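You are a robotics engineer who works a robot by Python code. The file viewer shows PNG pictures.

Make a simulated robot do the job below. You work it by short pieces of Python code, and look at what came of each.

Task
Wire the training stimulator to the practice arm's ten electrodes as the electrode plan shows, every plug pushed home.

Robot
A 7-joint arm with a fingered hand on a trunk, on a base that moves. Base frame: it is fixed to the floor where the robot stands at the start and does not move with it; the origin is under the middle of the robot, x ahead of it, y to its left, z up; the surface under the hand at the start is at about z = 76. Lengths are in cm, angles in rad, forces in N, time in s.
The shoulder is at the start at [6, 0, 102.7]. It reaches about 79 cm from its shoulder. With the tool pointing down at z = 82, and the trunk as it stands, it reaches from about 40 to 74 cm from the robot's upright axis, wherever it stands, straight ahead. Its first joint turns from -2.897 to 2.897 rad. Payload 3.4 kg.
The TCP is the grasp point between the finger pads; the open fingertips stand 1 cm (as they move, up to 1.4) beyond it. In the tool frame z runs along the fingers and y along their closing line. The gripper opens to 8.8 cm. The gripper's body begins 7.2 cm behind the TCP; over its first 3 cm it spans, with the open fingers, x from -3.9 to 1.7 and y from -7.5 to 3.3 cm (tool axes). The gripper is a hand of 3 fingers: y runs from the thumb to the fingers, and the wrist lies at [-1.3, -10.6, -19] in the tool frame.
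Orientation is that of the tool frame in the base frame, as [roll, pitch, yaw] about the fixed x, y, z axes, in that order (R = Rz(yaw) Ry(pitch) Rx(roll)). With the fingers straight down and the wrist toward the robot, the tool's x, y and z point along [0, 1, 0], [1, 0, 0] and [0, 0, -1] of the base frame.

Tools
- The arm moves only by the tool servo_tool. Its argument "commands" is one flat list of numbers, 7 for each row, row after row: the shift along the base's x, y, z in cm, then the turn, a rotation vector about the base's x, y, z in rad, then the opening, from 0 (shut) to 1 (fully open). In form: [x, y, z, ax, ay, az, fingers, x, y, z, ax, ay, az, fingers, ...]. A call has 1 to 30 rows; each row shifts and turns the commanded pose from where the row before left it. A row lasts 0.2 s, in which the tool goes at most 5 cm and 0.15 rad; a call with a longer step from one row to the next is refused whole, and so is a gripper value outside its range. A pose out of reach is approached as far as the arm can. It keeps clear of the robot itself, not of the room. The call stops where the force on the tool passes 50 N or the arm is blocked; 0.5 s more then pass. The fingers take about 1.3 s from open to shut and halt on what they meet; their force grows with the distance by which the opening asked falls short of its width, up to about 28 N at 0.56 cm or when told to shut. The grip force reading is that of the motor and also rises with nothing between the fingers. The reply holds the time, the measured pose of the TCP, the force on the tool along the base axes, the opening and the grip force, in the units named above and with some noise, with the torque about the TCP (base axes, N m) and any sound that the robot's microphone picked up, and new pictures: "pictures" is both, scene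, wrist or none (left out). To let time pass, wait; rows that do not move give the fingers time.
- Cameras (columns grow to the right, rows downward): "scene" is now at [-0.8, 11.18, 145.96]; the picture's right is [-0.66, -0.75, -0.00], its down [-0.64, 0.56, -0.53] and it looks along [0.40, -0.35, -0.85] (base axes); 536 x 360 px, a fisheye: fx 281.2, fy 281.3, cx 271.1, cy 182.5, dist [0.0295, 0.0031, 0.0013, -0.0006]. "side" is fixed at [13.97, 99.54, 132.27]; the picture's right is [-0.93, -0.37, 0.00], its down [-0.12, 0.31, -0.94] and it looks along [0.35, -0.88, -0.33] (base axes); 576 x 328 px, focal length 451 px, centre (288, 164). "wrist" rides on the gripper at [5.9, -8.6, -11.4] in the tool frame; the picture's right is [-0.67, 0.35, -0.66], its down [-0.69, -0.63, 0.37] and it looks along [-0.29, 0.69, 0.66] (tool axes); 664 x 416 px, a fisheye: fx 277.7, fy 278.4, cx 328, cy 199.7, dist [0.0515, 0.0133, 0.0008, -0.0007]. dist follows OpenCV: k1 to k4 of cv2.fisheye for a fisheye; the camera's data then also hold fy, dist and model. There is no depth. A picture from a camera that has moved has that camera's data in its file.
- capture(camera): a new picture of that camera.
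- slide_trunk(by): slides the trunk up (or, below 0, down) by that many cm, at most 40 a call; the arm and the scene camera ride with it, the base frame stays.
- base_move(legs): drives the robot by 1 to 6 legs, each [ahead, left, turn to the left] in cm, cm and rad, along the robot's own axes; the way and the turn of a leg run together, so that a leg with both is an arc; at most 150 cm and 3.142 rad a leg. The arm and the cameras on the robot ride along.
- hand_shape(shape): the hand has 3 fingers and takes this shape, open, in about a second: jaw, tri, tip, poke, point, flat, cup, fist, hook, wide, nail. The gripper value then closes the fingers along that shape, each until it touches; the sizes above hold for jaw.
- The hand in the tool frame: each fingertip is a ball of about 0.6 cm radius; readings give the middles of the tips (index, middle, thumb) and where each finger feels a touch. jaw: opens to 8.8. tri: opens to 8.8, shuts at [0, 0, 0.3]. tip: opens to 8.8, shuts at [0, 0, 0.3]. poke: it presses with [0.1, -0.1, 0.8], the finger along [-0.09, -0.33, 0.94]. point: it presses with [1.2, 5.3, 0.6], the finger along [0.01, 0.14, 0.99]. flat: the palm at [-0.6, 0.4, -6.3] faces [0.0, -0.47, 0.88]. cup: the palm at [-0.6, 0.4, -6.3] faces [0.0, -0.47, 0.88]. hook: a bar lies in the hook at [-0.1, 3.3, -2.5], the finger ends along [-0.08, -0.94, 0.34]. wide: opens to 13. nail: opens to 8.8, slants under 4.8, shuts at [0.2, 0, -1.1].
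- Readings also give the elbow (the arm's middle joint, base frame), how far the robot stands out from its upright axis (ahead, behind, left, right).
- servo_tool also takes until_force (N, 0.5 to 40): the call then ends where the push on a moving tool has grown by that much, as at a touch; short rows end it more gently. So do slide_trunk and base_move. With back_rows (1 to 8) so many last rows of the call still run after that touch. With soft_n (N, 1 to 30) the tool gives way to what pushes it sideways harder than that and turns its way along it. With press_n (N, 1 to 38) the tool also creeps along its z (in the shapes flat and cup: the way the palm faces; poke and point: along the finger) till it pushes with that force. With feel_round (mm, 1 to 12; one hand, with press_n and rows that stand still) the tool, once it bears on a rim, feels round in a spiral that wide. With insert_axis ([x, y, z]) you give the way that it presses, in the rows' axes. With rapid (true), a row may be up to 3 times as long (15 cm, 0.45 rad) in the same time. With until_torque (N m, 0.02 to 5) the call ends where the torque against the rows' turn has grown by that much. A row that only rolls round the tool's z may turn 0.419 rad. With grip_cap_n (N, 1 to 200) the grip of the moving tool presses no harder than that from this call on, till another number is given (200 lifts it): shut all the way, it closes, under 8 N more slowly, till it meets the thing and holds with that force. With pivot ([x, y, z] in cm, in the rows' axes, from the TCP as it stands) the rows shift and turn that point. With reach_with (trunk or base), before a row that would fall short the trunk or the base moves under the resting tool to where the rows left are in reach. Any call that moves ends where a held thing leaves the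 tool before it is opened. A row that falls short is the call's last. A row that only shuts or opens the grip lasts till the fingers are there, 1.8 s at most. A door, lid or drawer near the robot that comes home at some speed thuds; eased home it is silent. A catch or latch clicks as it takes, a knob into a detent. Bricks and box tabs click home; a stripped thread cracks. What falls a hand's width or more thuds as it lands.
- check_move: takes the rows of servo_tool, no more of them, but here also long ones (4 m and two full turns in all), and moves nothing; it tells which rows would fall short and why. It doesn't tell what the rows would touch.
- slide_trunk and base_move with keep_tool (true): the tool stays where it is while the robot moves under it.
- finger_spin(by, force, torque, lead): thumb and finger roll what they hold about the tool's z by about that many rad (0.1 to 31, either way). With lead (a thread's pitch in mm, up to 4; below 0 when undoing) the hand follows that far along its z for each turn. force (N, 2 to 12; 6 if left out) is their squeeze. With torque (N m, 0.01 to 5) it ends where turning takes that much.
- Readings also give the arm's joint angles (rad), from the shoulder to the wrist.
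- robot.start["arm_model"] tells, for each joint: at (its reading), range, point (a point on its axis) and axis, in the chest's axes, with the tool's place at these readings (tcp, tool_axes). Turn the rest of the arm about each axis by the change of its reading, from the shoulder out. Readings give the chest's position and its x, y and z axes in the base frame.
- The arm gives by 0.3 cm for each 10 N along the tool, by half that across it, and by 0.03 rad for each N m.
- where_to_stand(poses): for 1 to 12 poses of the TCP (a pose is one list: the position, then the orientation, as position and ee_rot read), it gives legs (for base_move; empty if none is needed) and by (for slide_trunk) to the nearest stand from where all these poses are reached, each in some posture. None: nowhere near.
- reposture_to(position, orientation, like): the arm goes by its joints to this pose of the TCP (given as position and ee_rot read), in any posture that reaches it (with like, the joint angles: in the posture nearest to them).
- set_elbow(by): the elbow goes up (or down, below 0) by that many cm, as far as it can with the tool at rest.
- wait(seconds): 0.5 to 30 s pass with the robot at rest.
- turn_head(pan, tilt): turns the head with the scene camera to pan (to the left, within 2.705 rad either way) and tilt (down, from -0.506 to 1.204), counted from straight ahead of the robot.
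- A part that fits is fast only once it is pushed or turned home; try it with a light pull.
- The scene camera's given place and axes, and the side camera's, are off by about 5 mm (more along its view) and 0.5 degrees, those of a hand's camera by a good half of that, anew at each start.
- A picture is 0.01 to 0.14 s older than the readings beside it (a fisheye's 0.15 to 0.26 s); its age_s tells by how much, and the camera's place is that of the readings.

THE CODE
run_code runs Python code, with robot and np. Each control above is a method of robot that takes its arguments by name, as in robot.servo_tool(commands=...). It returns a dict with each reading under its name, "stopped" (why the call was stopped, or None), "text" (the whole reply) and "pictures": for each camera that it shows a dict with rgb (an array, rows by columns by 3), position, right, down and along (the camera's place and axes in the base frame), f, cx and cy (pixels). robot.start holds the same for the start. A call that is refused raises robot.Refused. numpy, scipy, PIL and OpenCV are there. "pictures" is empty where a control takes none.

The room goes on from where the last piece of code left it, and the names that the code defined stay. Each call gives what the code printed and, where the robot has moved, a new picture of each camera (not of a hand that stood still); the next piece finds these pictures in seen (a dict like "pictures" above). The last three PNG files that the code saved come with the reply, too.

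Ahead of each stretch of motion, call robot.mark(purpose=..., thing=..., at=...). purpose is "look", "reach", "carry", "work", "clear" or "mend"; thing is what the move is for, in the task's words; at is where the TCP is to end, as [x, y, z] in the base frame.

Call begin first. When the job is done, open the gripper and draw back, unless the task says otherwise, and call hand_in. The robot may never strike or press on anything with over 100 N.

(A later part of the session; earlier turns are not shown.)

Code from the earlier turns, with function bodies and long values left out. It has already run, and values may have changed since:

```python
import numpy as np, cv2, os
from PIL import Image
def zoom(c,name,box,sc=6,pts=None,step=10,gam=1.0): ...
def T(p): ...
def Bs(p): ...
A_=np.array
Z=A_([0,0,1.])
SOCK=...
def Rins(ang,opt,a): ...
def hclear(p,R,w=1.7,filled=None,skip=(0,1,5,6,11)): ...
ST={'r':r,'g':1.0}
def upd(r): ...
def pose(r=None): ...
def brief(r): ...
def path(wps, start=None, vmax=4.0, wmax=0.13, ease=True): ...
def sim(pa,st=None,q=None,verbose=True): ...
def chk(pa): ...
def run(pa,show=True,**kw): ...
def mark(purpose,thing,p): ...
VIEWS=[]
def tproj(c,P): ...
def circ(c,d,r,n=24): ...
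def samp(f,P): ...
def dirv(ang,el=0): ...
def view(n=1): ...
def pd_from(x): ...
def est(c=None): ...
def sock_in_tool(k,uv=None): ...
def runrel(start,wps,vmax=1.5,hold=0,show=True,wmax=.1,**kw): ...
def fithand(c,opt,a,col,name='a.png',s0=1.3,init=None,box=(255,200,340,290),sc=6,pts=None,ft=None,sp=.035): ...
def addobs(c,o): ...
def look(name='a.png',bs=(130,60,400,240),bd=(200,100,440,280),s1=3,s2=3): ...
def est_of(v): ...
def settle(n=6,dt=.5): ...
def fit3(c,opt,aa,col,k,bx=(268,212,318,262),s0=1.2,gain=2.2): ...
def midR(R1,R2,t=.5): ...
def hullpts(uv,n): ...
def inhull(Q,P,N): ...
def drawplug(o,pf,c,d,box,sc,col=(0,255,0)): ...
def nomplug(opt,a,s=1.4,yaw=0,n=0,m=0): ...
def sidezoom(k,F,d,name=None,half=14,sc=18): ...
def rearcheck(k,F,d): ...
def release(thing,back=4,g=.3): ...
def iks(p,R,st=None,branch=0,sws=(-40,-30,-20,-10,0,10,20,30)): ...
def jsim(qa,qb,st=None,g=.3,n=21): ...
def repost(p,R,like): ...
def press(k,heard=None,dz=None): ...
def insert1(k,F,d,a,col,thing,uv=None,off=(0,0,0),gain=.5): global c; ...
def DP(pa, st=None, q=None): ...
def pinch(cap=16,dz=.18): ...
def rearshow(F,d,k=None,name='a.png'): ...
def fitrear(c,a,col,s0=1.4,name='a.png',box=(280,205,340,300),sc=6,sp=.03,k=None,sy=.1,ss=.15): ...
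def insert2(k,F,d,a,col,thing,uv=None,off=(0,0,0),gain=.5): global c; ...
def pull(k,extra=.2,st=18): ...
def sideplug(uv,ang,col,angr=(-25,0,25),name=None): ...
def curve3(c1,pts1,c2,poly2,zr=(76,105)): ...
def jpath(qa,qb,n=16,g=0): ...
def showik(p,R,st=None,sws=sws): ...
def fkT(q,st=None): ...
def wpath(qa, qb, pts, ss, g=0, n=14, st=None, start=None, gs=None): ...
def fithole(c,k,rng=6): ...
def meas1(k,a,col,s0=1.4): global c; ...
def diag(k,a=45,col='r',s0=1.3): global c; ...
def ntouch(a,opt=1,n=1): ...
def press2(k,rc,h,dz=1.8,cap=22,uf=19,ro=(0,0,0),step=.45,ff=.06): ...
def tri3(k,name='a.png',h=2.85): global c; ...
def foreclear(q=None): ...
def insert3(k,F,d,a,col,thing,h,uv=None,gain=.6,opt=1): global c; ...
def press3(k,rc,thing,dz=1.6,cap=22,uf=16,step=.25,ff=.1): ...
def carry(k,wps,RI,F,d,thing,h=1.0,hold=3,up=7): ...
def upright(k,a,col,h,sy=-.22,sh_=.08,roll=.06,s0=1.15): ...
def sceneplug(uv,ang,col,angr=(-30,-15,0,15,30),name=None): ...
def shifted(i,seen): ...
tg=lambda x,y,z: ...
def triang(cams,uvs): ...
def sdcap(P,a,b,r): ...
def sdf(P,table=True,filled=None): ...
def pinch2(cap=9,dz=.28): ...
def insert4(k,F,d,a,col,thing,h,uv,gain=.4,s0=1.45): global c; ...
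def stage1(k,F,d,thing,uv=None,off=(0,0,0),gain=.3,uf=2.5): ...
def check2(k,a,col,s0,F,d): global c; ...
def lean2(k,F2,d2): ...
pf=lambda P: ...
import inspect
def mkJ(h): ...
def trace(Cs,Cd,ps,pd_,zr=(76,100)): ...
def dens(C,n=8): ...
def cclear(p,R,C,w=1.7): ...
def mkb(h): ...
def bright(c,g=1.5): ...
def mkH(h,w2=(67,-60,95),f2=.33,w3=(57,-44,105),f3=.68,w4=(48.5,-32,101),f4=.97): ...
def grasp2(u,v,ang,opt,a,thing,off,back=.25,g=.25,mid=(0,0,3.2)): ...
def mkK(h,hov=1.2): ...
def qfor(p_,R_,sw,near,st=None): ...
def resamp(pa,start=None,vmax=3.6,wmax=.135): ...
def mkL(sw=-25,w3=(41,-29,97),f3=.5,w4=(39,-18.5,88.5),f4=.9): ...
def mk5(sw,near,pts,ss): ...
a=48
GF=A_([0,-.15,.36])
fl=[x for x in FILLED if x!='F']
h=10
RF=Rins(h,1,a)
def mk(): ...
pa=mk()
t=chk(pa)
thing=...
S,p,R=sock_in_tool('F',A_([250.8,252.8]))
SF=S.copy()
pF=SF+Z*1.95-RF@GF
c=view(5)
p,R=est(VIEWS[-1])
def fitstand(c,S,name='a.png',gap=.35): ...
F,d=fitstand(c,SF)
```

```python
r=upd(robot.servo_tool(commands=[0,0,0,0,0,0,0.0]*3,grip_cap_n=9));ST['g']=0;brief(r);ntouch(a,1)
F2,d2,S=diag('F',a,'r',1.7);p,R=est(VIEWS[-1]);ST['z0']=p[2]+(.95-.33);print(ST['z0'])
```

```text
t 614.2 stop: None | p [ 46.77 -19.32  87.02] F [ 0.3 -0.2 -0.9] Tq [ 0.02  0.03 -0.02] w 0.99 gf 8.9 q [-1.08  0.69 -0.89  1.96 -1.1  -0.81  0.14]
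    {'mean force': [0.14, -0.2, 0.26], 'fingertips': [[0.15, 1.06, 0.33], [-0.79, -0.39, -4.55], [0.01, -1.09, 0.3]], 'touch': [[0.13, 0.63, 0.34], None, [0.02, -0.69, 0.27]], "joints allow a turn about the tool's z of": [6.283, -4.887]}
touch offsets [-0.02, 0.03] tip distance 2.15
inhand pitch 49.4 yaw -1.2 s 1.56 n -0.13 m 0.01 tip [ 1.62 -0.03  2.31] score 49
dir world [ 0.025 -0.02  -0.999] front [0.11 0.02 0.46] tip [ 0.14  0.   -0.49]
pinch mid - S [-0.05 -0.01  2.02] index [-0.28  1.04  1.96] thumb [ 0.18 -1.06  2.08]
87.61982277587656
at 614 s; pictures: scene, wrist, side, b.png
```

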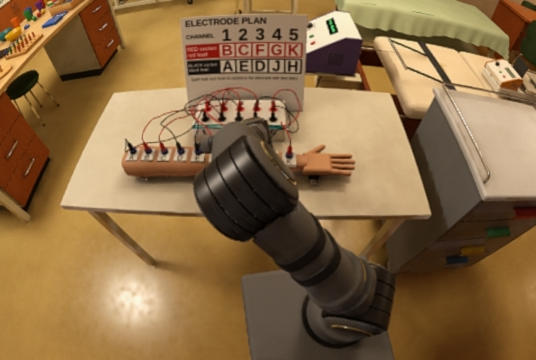

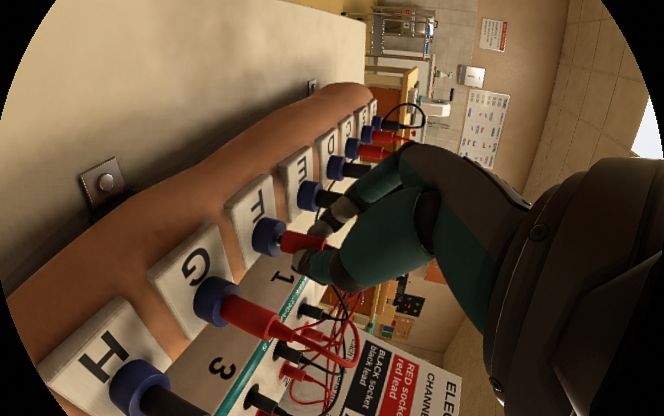

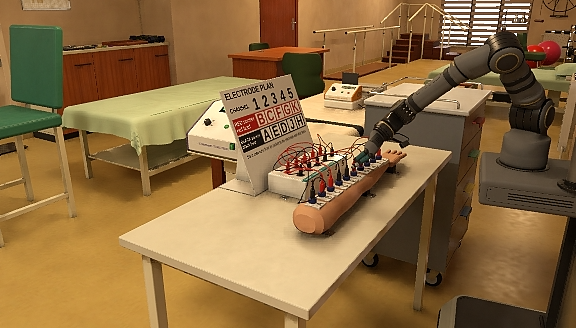

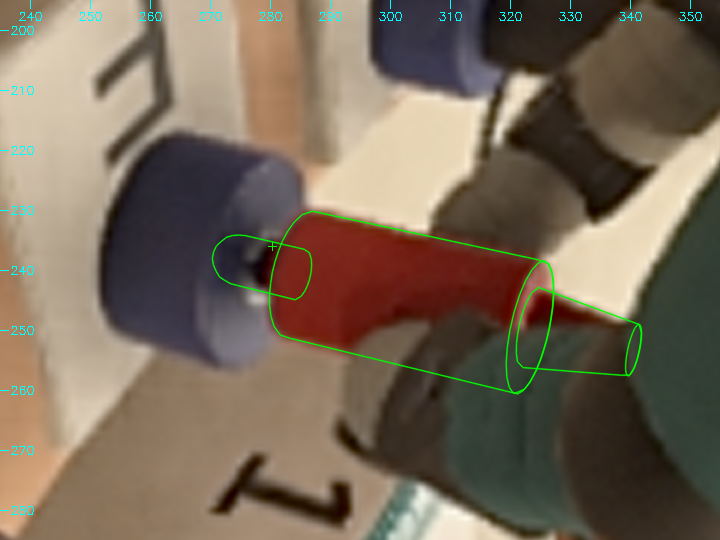

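```python
p,R=pose();y=R[:,1]*A_([1,1,0]);mark('mend',thing,p-Z*.5);n=6;dz=1.3;rc=-y*.06;cm=[]
for i in range(n): cm+=list(Bs(rc*(.5 if i<2 else 0)+(-Z-y*.1)*dz/n))+[0,0,0,0]
r=upd(robot.servo_tool(commands=cm,until_force=18,grip_cap_n=24));brief(r);print('heard',r.get('heard'),'depth',ST['z0']-est()[0][2])
F2,d2,S=diag('F',a,'r',1.45);c=view(4);Image.fromarray(zoom(c,None,(255,205,335,270),10,step=10,gam=.6)).save('a.png')
```

```text
t 616.0 stop: None | p [ 46.75 -19.39  86.31] F [-2.5  2.9 15.8] Tq [ 0.13 -0.02  0.03] w 0.79 gf 23.5 q [-1.07  0.71 -0.88  1.97 -1.07 -0.83  0.1 ]
    {'fingertips': [[0.17, 0.93, 0.35], [-0.7, -0.25, -4.86], [-0.28, -0.96, 0.24]], 'touch': [[0.03, 0.76, 0.28], None, [-0.24, -0.65, 0.25]], "joints allow a turn about the tool's z of": [6.283, -4.887]}
heard None depth 1.2437776701173249
inhand pitch 48.0 yaw -4.9 s 1.34 n -0.01 m 0.03 tip [ 1.46 -0.15  2.  ] score 39
dir world [ 0.018 -0.08  -0.997] front [ 0.04 -0.06  0.16] tip [ 0.05 -0.13 -0.78]
pinch mid - S [ 0.01 -0.01  1.5 ] index [-0.28  0.9   1.31] thumb [ 0.31 -0.92  1.69]
at 616 s; pictures: scene, wrist, side, b.png, a.png
```

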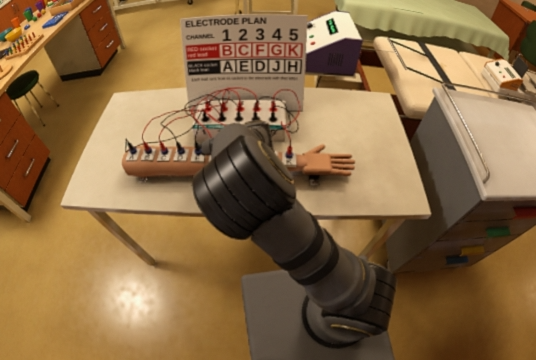

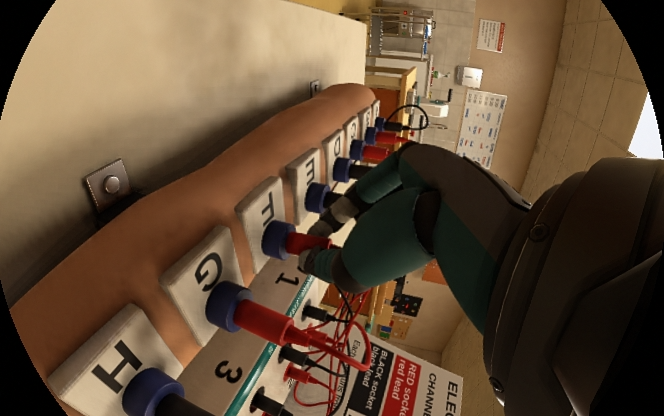

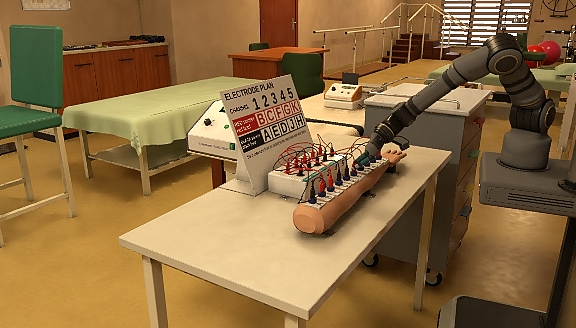

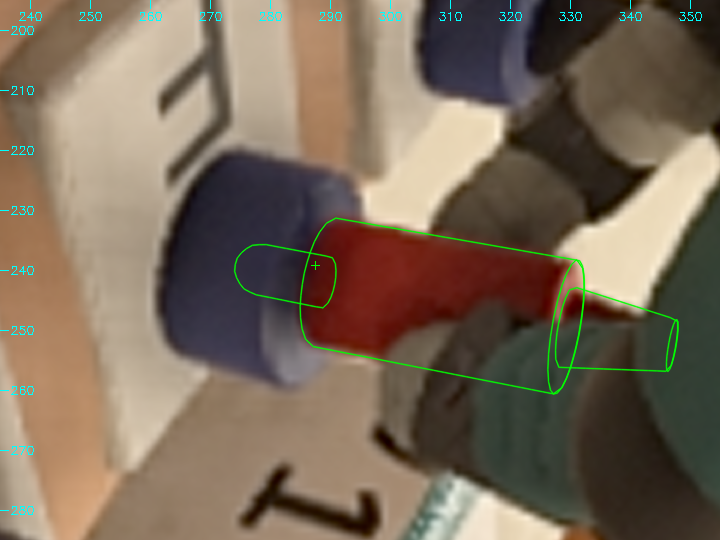

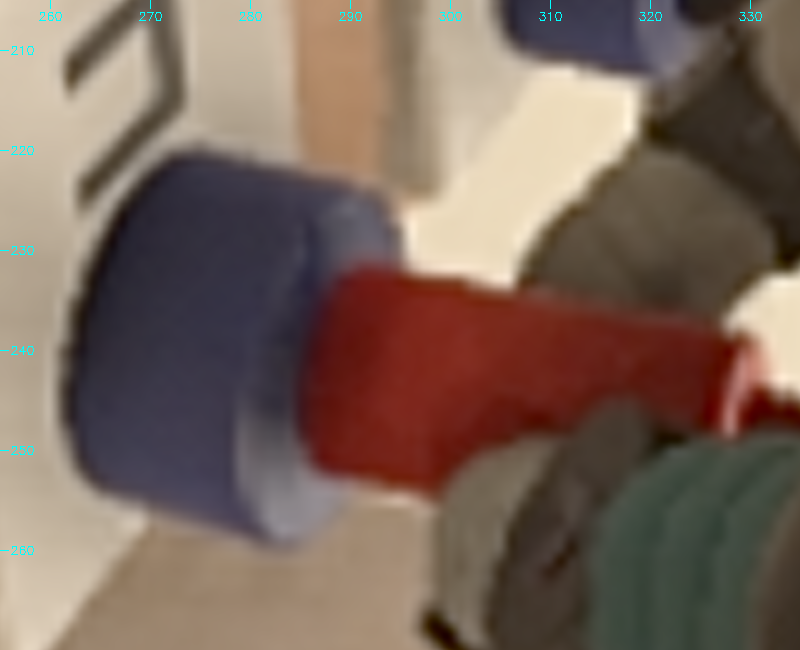

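```python
def moment(k,n=1):
    r=ST['r'];F_=T(r.get('mean force') or r['wrist_force']);Tq=T(r['wrist_torque'])*100 if 'wrist_torque' in r else None
    if Tq is None: print([x for x in r.keys()]);return
    M=Tq+np.cross(pose()[0]-(SOCK[k]-Z*.4),F_);print('F',F_.round(1),'moment at hole N cm',M.round(1));return M
mark('mend',thing,est()[0]-Z*.3);sh=Bs(dirv(h+90)*-.14);ro=Bs(dirv(h)*.07)
r=upd(robot.servo_tool(commands=(list(sh/2)+list(ro/2)+[0])*2+[0,0,0,0,0,0,0]*2));brief(r);print('heard',r.get('heard'));moment('F')
F2,d2,S=diag('F',a,'r',1.34);c=view(4);Image.fromarray(zoom(c,None,(255,205,335,270),10,step=10,gam=.6)).save('a.png')
```

```text
t 616.9 stop: None | p [ 46.82 -19.58  86.26] F [-0.9  0.7 15.1] Tq [ 0.04 -0.01  0.06] w 0.79 gf 24.3 q [-1.02  0.72 -0.86  1.98 -1.01 -0.91  0.06]
    {'mean force': [-1.39, 2.11, 14.28], 'fingertips': [[0.17, 0.93, 0.35], [-0.7, -0.25, -4.86], [-0.28, -0.96, 0.24]], 'touch': [[-0.04, 0.72, 0.22], None, [-0.28, -0.58, 0.16]], "joints allow a turn about the tool's z of": [6.283, -4.887]}
heard None
['stopped', 'text', 't', 'position', 'ee_rot', 'wrist_force', 'mean force', 'torque', 'grip_width', 'grasp_force', 'shape', 'fingertips', 'touch', 'joint angles', 'elbow', "joints allow a turn about the tool's z of", 'trunk travel left (down, up)', 'robot x, y, heading', 'stands out', 'chest position', 'chest axes', 'head pan, tilt', 'pictures']
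inhand pitch 48.4 yaw -3.9 s 1.34 n -0.01 m 0.03 tip [ 1.46 -0.11  2.01] score 40
dir world [ 0.014  0.009 -1.   ] front [ 0.05 -0.06  0.13] tip [ 0.06 -0.05 -0.82]
pinch mid - S [ 0.03 -0.14  1.46] index [-0.27  0.78  1.34] thumb [ 0.33 -1.05  1.59]
at 617 s; pictures: scene, wrist, side, b.png, a.png
```

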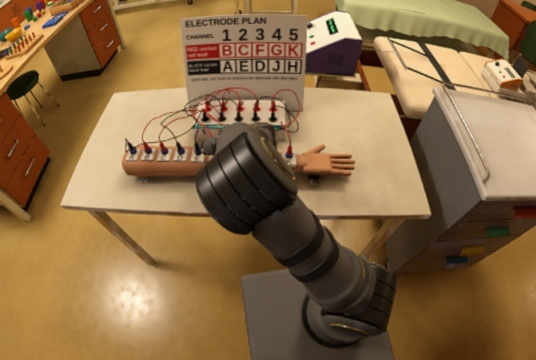

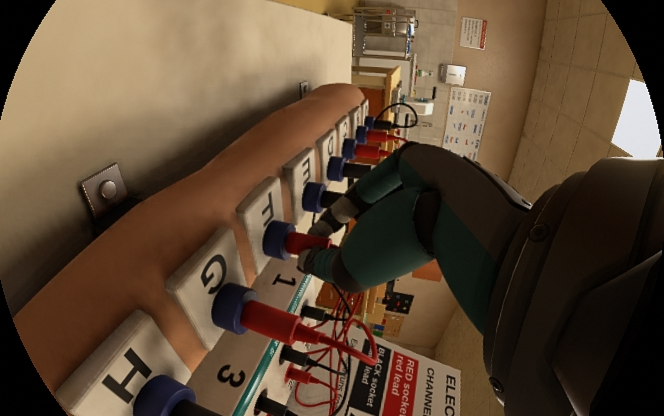

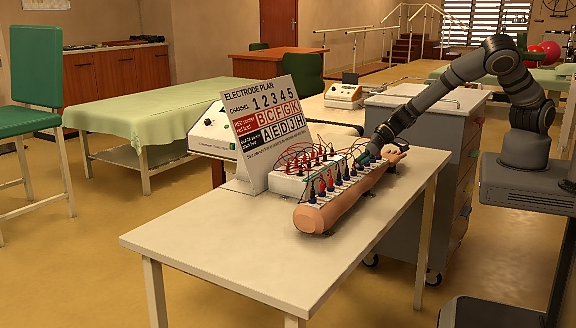

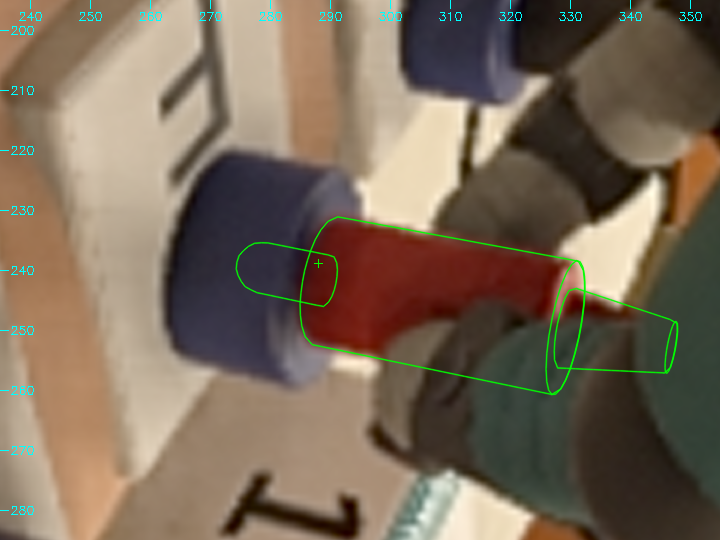

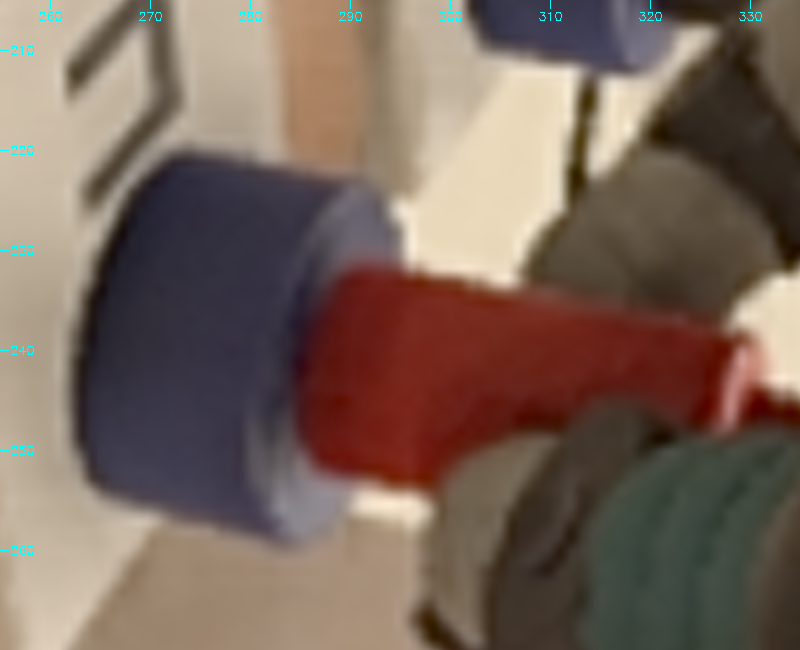

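```python
def moment(k):
    r=ST['r'];F_=T(r.get('mean force') or r['wrist_force']);M=T(r['torque'])*100+np.cross(pose()[0]-(SOCK[k]-Z*.4),F_);print('F',F_.round(1),'moment at hole N cm',M.round(1));return M
p,R=pose();y=R[:,1]*A_([1,1,0]);cm=(list(Bs((-Z-y*.08)*.16))+[0,0,0,0])*4
r=upd(robot.servo_tool(commands=cm,until_force=9,grip_cap_n=27));brief(r);print('heard',r.get('heard'),'depth',ST['z0']-est()[0][2]);moment('F')
F2,d2,S=diag('F',a,'r',1.3);c=view(4);Image.fromarray(zoom(c,None,(255,205,335,270),10,step=10,gam=.6)).save('a.png')
```

```text
t 618.1 stop: None | p [ 46.8  -19.54  86.05] F [-3.4  0.  20.2] Tq [ 0.13  0.02 -0.03] w 0.86 gf 27.6 q [-1.02  0.73 -0.85  1.98 -0.99 -0.92  0.05]
    {'fingertips': [[0.11, 0.98, 0.35], [-0.7, -0.25, -4.86], [-0.46, -0.75, 0.18]], 'touch': [[-0.03, 0.82, 0.25], None, [-0.33, -0.46, 0.08]], "joints allow a turn about the tool's z of": [6.283, -5.061]}
heard None depth 1.5525775724816384
F [-3.4  0.  20.2] moment at hole N cm [ 9.5  1.2 -3.5]
inhand pitch 48.4 yaw -4.6 s 1.39 n -0.06 m 0.02 tip [ 1.33 -0.02  2.05] score 39
dir world [ 0.019  0.004 -1.   ] front [ 0.14  0.04 -0.07] tip [ 0.15  0.05 -1.02]
pinch mid - S [ 0.06 -0.03  1.32] index [-0.25  0.82  1.13] thumb [ 0.36 -0.87  1.51]
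at 618 s; pictures: scene, wrist, side, b.png, a.png
```

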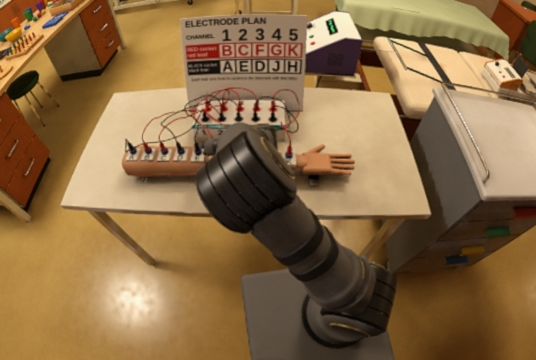

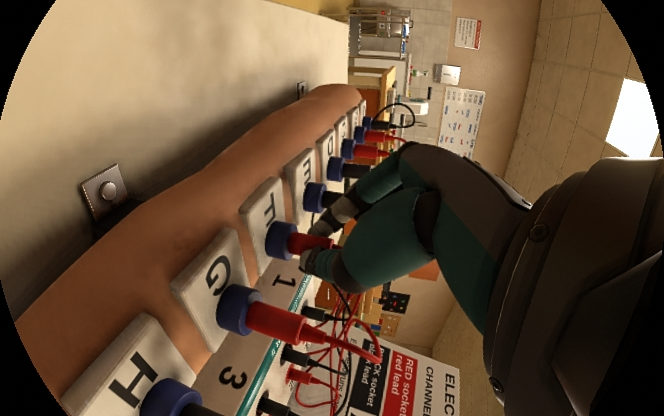

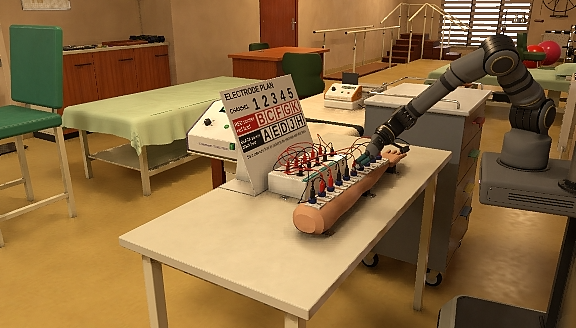

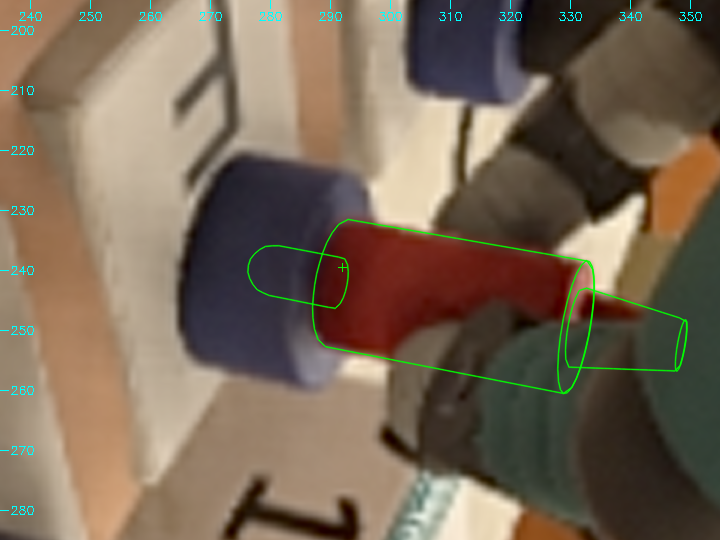

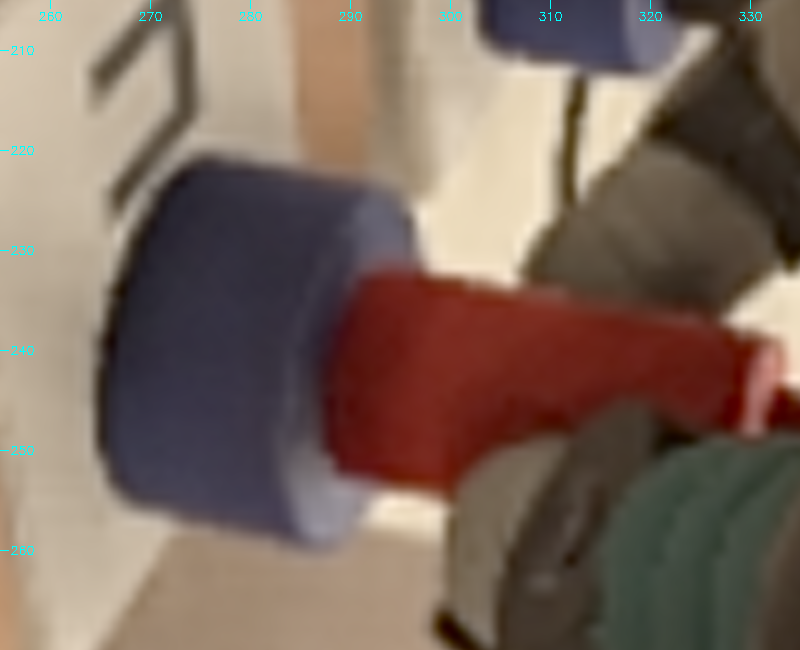

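```python
sh=Bs(dirv(h+90)*-.13-dirv(h)*.05-Z*.24);ro=Bs(dirv(h)*.06)
r=upd(robot.servo_tool(commands=(list(sh/3)+list(ro/3)+[0])*3+[0,0,0,0,0,0,0]*2,until_force=8));brief(r);print('heard',r.get('heard'),'depth',ST['z0']-est()[0][2]);moment('F')
F2,d2,S=diag('F',a,'r',1.3);c=view(4);Image.fromarray(zoom(c,None,(255,205,335,270),10,step=10,gam=.6)).save('a.png')
```

```text
t 619.2 stop: None | p [ 46.8  -19.76  85.77] F [-1.3 -0.3 21. ] Tq [ 0.18 -0.04 -0.06] w 0.87 gf 27.3 q [-0.98  0.74 -0.83  2.   -0.94 -0.98  0.02]
    {'mean force': [-3.08, 0.28, 20.71], 'fingertips': [[0.01, 1.07, 0.29], [-0.7, -0.25, -4.86], [-0.66, -0.65, 0.04]], 'touch': [[0.03, 0.76, 0.33], None, [-0.57, -0.33, 0.03]], "joints allow a turn about the tool's z of": [6.283, -5.061]}
heard None depth 1.7785458978923288
F [-3.1 -0.3 20.7] moment at hole N cm [10.4 -3.6 -7.1]
inhand pitch 48.1 yaw -8.3 s 1.20 n -0.02 m 0.03 tip [ 1.08 -0.04  1.76] score 36
dir world [ 0.017 -0.003 -1.   ] front [ 0.13 -0.06  0.08] tip [ 0.14 -0.06 -0.87]
pinch mid - S [ 0.1  -0.11  1.28] index [-0.22  0.74  1.08] thumb [ 0.41 -0.97  1.47]
at 619 s; pictures: scene, wrist, side, b.png, a.png
```

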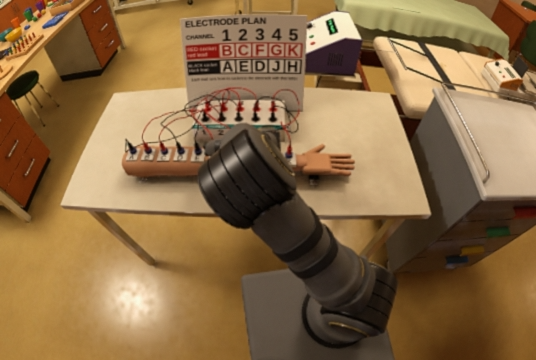

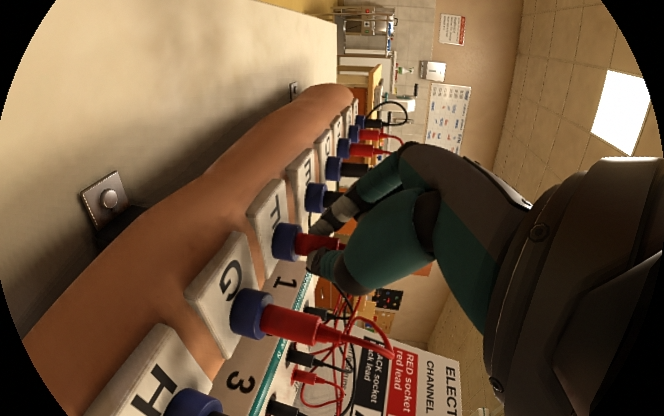

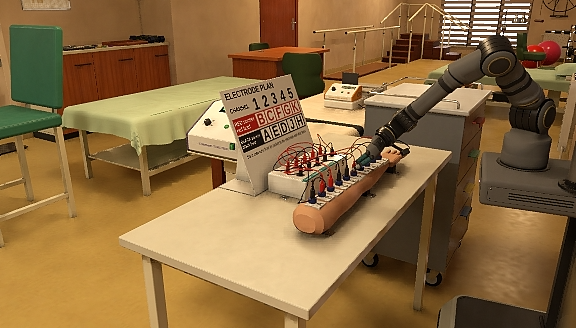

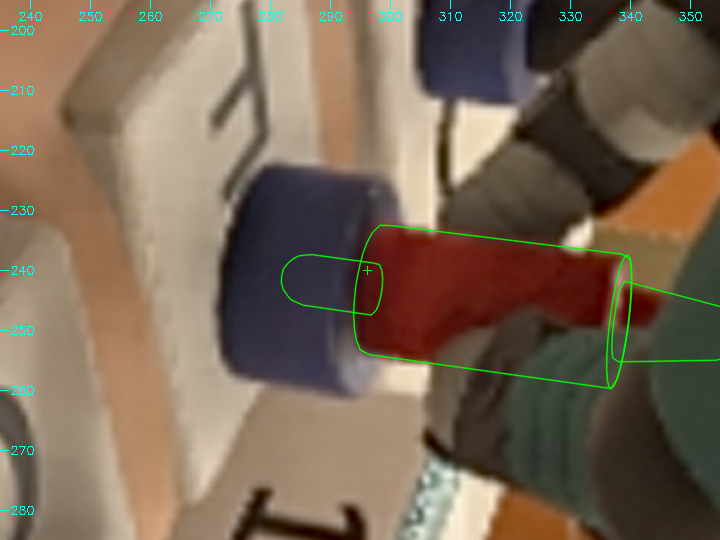

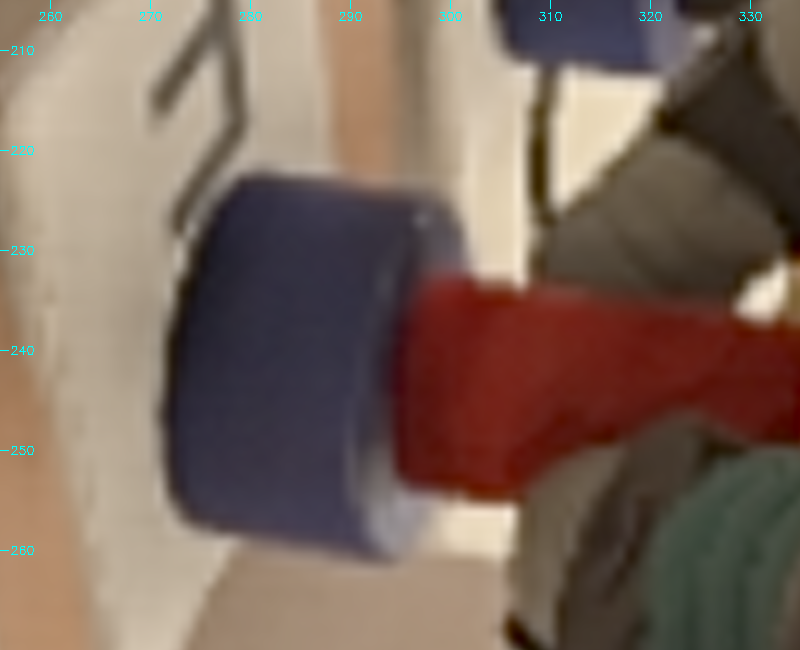

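```python
c=view(10);p,R=est(VIEWS[-1])
def sockim(c,k,sc=12,half=(28,26,42,26),gap=0,dxy=(0,0)):
    u_=tproj(c,SOCK[k])[0];bx=(int(u_[0]-half[0]),int(u_[1]-half[1]),int(u_[0]+half[2]),int(u_[1]+half[3]));return zoom(c,None,bx,sc,step=10,gam=.5)
Image.fromarray(np.hstack([sockim(c,'F',sc=11),sockim(c,'G',sc=11)])).save('a.png')
def ell(c,k,z,r):
    P=tproj(c,circ(SOCK[k]+Z*z,Z,r,180));ax=tproj(c,SOCK[k]+Z)[0]-tproj(c,SOCK[k])[0];s=np.linalg.norm(ax);t=(P-tproj(c,SOCK[k])[0])@ax/s;return t.min(),t.max(),s
for k_ in 'FG':print(k_,np.round(ell(c,k_,0,1.0),1),np.round(ell(c,k_,0,.63),1))
# profile along the axis through the socket's centre
import matplotlib
fig=[]
for k_,off in (('F',(0,3.0)),('G',(0,0))):
    u0=tproj(c,SOCK[k_])[0];ax=tproj(c,SOCK[k_]+Z)[0]-u0;ax/=np.linalg.norm(ax);n_=A_([-ax[1],ax[0]]);im=np.asarray(c['rgb'],float)
    ts=np.arange(-16,8,1.);pr=np.mean([[samp(im[...,j],u0+A_(off)+ts[:,None]*ax+n_*w) for j in range(3)] for w in(-1,0,1)],0)
    print(k_);print(np.vstack([ts,pr]).round(0).astype(int))
```

```text
F [-5.1  4.6 16.9] [-3.2  2.9 16.9]
G [-8.3  7.1 21.8] [-5.1  4.6 21.8]
Traceback (most recent call last):
  File "code279", line 9, in <module>
    import matplotlib
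ModuleNotFoundError: No module named 'matplotlib'
at 619 s; pictures: a.png
```

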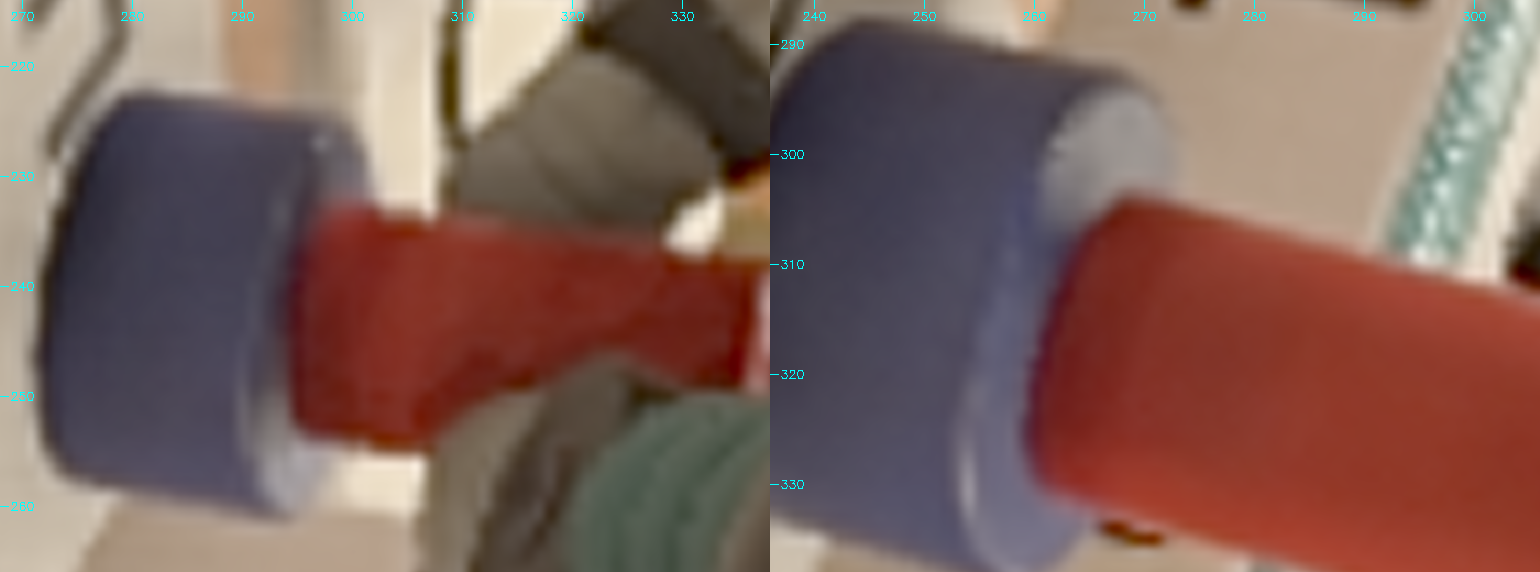

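```python
sh=Bs(dirv(h+90)*.38+dirv(h)*.03+Z*1.05);ro=Bs(dirv(h)*-.11)
r=upd(robot.servo_tool(commands=(list(sh/4)+list(ro/4)+[0])*4+[0,0,0,0,0,0,0]*2));brief(r);print('heard',r.get('heard'));moment('F')
c=view(10);Image.fromarray(np.hstack([sockim(c,'F',sc=11),sockim(c,'G',sc=11)])).save('a.png')
for k_ in 'FG':print(k_,np.round(ell(c,k_,0,1.0),1),np.round(ell(c,k_,0,.63),1))
```

```text
t 620.5 stop: None | p [ 46.89 -19.58  86.06] F [-2.3 -1.2  3.9] Tq [0.06 0.02 0.01] w 0.84 gf 27.0 q [-1.04  0.71 -0.86  1.97 -1.05 -0.84  0.09]
    {'mean force': [-3.38, -1.17, 3.99], 'fingertips': [[0.09, 0.99, 0.26], [-0.7, -0.25, -4.86], [-0.51, -0.71, 0.0]], 'touch': [[0.01, 0.82, 0.28], None, [-0.31, -0.39, 0.14]], "joints allow a turn about the tool's z of": [6.283, -4.887]}
heard None
F [-3.1 -1.7  4. ] moment at hole N cm [ 8.  -2.9  0.6]
F [-6.8  6.  16.4] [-4.2  3.9 16.4]
G [-10.5   9.2  20.5] [-6.4  5.9 20.5]
at 621 s; pictures: scene, wrist, side, a.png
```

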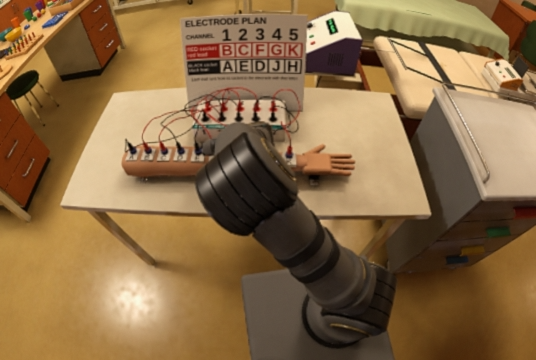

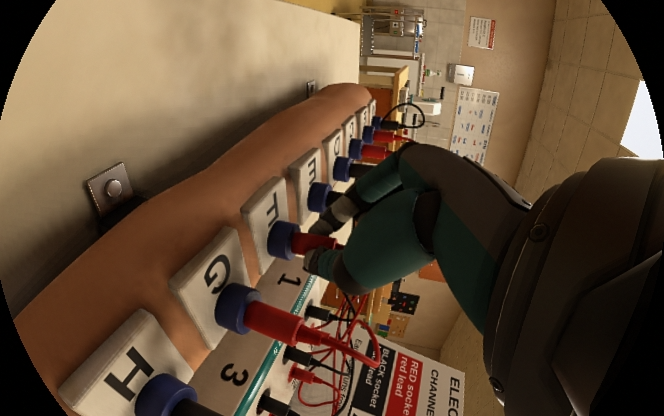

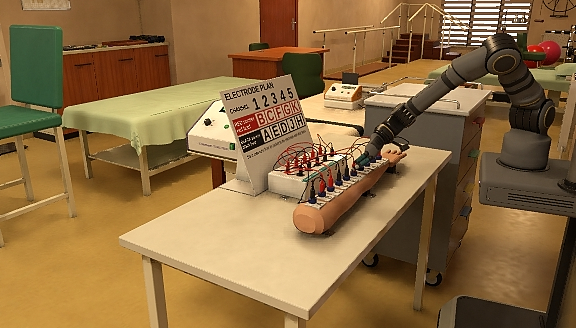

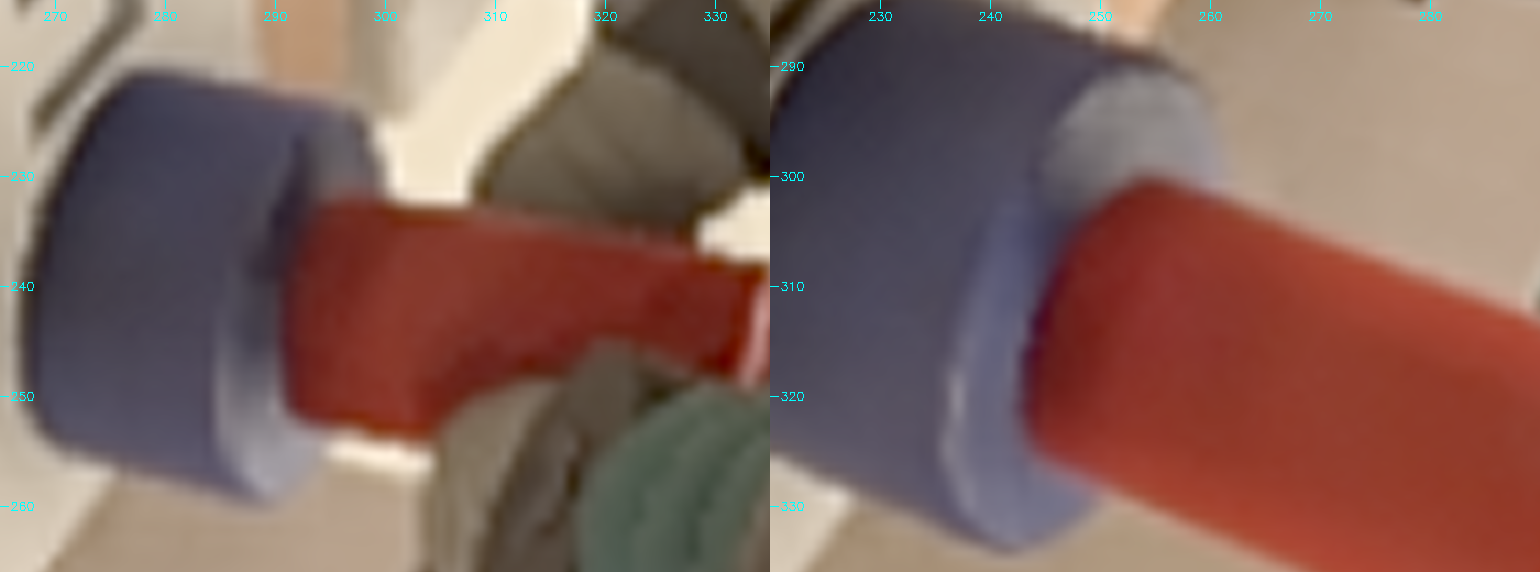

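```python
import linecache
hits=[]
for fn,(sz,mt,lines,full) in list(linecache.cache.items()) if all(len(v)==4 for v in linecache.cache.values()) else [(k_,v) for k_,v in linecache.cache.items() if len(v)==4]:
    src=''.join(lines)
    if fn.startswith('code') and ("'tri'" in src or 'tri3(' in src or 'press2(' in src) and 'linecache' not in src: hits.append((fn,src))
for fn,src in hits[-6:]: print('#',fn);print(src[:1800])
```

```text
# code129
p,R=est(VIEWS[-1]);R2=Rot.from_rotvec(dirv(20)*np.radians(10)).as_matrix()@Rins(20,1,45)
G=A_([0.05,-.05,.27]);St=SOCK['F']+A_([0,-.03,0]);p2=St+Z*2.3-dirv(20)*.22-R2@G;print(p2-p)
mark('mend','red plug in electrode F',p2)
r=upd(robot.servo_tool(commands=[0,0,0,0,0,0,.28]));ST['g']=.28
r=runrel((p,R2),[(p2,R2,.28)],vmax=.7,hold=3);tri3('F',h=2.3)
# code130
mark('work','red plug into electrode F',est()[0]-Z*.5)
r=upd(robot.servo_tool(commands=[0,0,.15,0,0,0,.28]+[0,0,0,0,0,0,0.]+[0,0,0,0,0,0,0.]*2,grip_cap_n=20));ST['g']=0;brief(r);ntouch(45)
F2,d2,S=diag('F',45,'r',1.8);tri3('F',h=2.3)
# code132
R3=Rins(20,1,88);p3=SOCK['F']+A_([0,-.03,2.25])-R3@A_([-.1,0,.3])
mark('mend','red plug in electrode F',p3)
r=upd(robot.hand_shape(shape='tri'));ST['g']=1;brief(r)
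pa=path([(p+Z*.5,midR(R,R3,.4),.8),(p3,R3,.36)]);pa+=pa[-1:]*3;r=run(pa);tri3('F',h=2.25)
# code133
mark('work','red plug into electrode F',est()[0]-Z*.6)
r=upd(robot.servo_tool(commands=[0,0,0,0,0,0,0.]+[0,0,0,0,0,0,0.]*3,grip_cap_n=24));ST['g']=0;brief(r);tri3('F',h=2.25)
# code134
sh=Bs(A_([-.16,-.24,0]));r=upd(robot.servo_tool(commands=(list(sh/2)+[0,0,0,0])*2+[0,0,0,0,0,0,0]*3));brief(r);tri3('F',h=2.25)
# code135
ST['z0']=est()[0][2]+.42
ok=press2('F',(-.04,-.06,0),-70,dz=1.9,cap=26,uf=20,step=.3,ff=.06);brief(ST['r']);tri3('F',h=2.25)
at 621 s; pictures: none, as the robot has not moved
```

```python
idx=[i for i,v in enumerate(VIEWS) if v['r'].get('shape')=='tri'];print(idx,[(VIEWS[i]['r']['t'],VIEWS[i]['r']['wrist_force'],VIEWS[i]['r'].get('mean force'),T(VIEWS[i]['r']['position']).round(2),VIEWS[i]['r']['fingertips']) for i in idx])
ims=[]
for i in range(idx[0],min(idx[-1]+40,len(VIEWS))):
    v=VIEWS[i];dist=np.linalg.norm(T(v['position'])-SOCK['F']);u_=tproj(v,SOCK['F']+Z*1.0)[0]
    if dist<22 and 40<u_[0]<480 and 40<u_[1]<376 and (not ims or v['r']['t']>tl+.1):
        hf=int(2.6*278/dist);o=zoom(v,None,(int(u_[0]-hf),int(u_[1]-hf),int(u_[0]+hf),int(u_[1]+hf)),6,step=1000,gam=.6);o=cv2.resize(o,(380,380));cv2.putText(o,'%d t=%.0f'%(i,v['r']['t']),(5,25),0,.8,(0,255,0),2);ims.append(o);tl=v['r']['t']
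print(len(ims));ims=(ims+[ims[0]*0]*12)[:12];Image.fromarray(np.vstack([np.hstack(ims[i:i+4]) for i in (0,4,8)])).save('a.png')
```

```text
[98, 99, 100, 101] [(261.4, [0.1, 0.4, 0.5], [0.19, 0.18, -0.25], array([ 46.92, -19.43,  87.42]), [[0.67, 2.13, 0.39], [-0.72, 2.12, 0.34], [-0.03, -2.3, 0.28]]), (263.6, [-0.2, -0.3, -0.7], [-0.35, 0.08, 0.14], array([ 46.91, -19.44,  87.39]), [[0.65, -0.06, 0.03], [-0.62, 1.11, 0.4], [0.0, -0.73, 0.19]]), (264.6, [1.1, 1.2, 0.0], [0.5, 1.15, 0.08], array([ 46.81, -19.59,  87.31]), [[0.65, -0.06, 0.03], [-0.62, 1.11, 0.4], [0.0, -0.73, 0.19]]), (269.8, [0.3, 1.0, -1.7], [0.93, 0.96, -1.94], array([ 46.73, -19.79,  87.17]), [[0.62, -0.22, 0.21], [-0.62, 1.08, 0.37], [-0.02, -0.6, 0.19]])]
12
at 621 s; pictures: a.png
```

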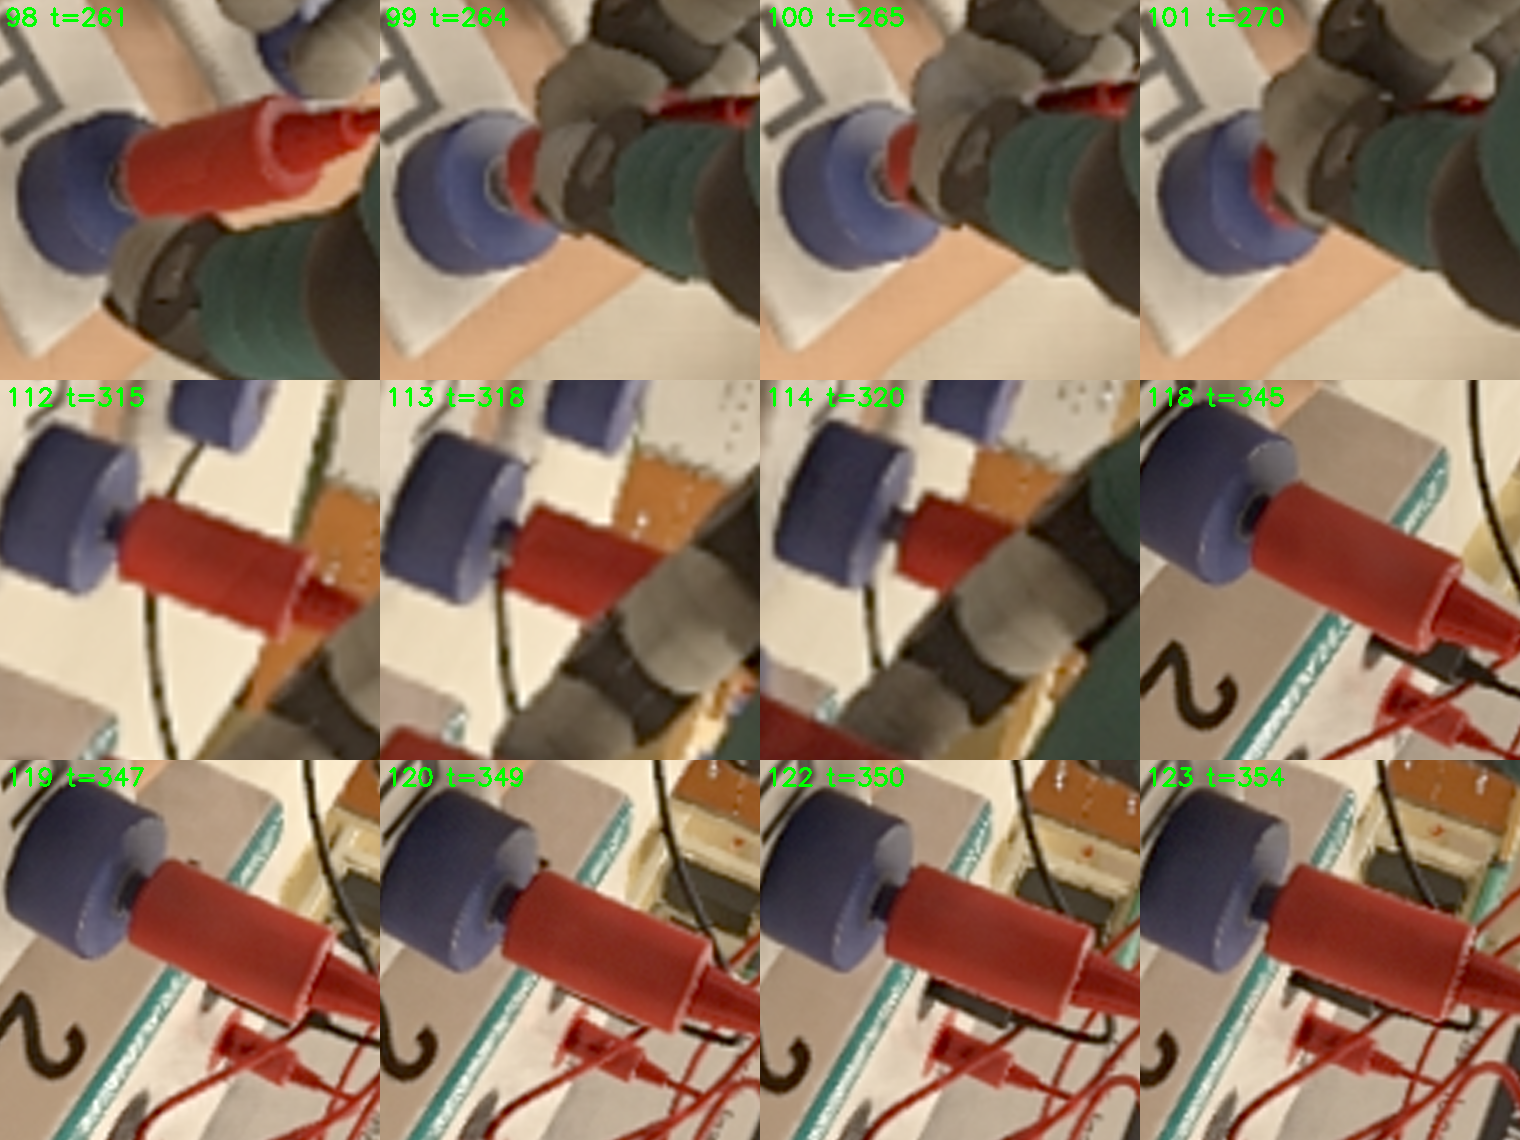

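```python
a=60;h=10;RF=Rins(h,1,a);pF=SF+Z*1.95-RF@GF;print(hclear(pF,RF,w=2,filled=fl),hclear(pF-Z*.9,RF,w=1.1,filled=fl))
st0=est(VIEWS[-1]);pa=path([(pF,RF,.28)],start=st0,vmax=1,wmax=.08,ease=False);sim(pa);t=chk(pa)
if t.startswith('every'):
    mark('mend',thing,pF);r=upd(robot.servo_tool(commands=[0,0,0,0,0,0,.28]));ST['g']=.28
    r=runrel(est(),[(pF,RF,.28)],vmax=1,wmax=.08,hold=3)
    c=view(5);p,R=est(VIEWS[-1]);print(p-pF);F,d=fitstand(c,SF);print('front-S',(p+R@F-SF).round(2),'dir',(R@d).round(3))
```

```text
(np.float64(1.4), 10) (np.float64(1.1), 10)
  n=3 margin 0.64 dq 0.15 hand 0.8 (row 0) forearm 11.3 wristR 39 sw -30..-30 qend [-0.99  0.72 -0.86  1.8  -1.43 -0.87  0.54]
  check: every row is in reach
t 624.0 stop: None | p [ 47.06 -19.39  86.82] F [ 0.3  0.2 -0.8] Tq [-0.03 -0.02 -0.03] w 2.64 gf 0.1 q [-0.98  0.72 -0.86  1.8  -1.43 -0.88  0.52]
    {'mean force': [-0.07, 0.11, 0.37], 'fingertips': [[0.04, 1.89, 0.32], [-0.8, -0.34, -3.99], [-0.13, -1.84, 0.19]], "joints allow a turn about the tool's z of": [4.538, -4.887]}
[ 0.111 -0.088 -0.216]
inhand pitch 60.0 yaw 1.0 s 1.65 n 0.03 m 0.03 tip [ 1.42 -0.04  2.5 ] score 47
front-S [-0.06 -0.03  0.12] dir [-0.002  0.016 -1.   ]
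at 624 s; pictures: scene, wrist, side, a.png
```

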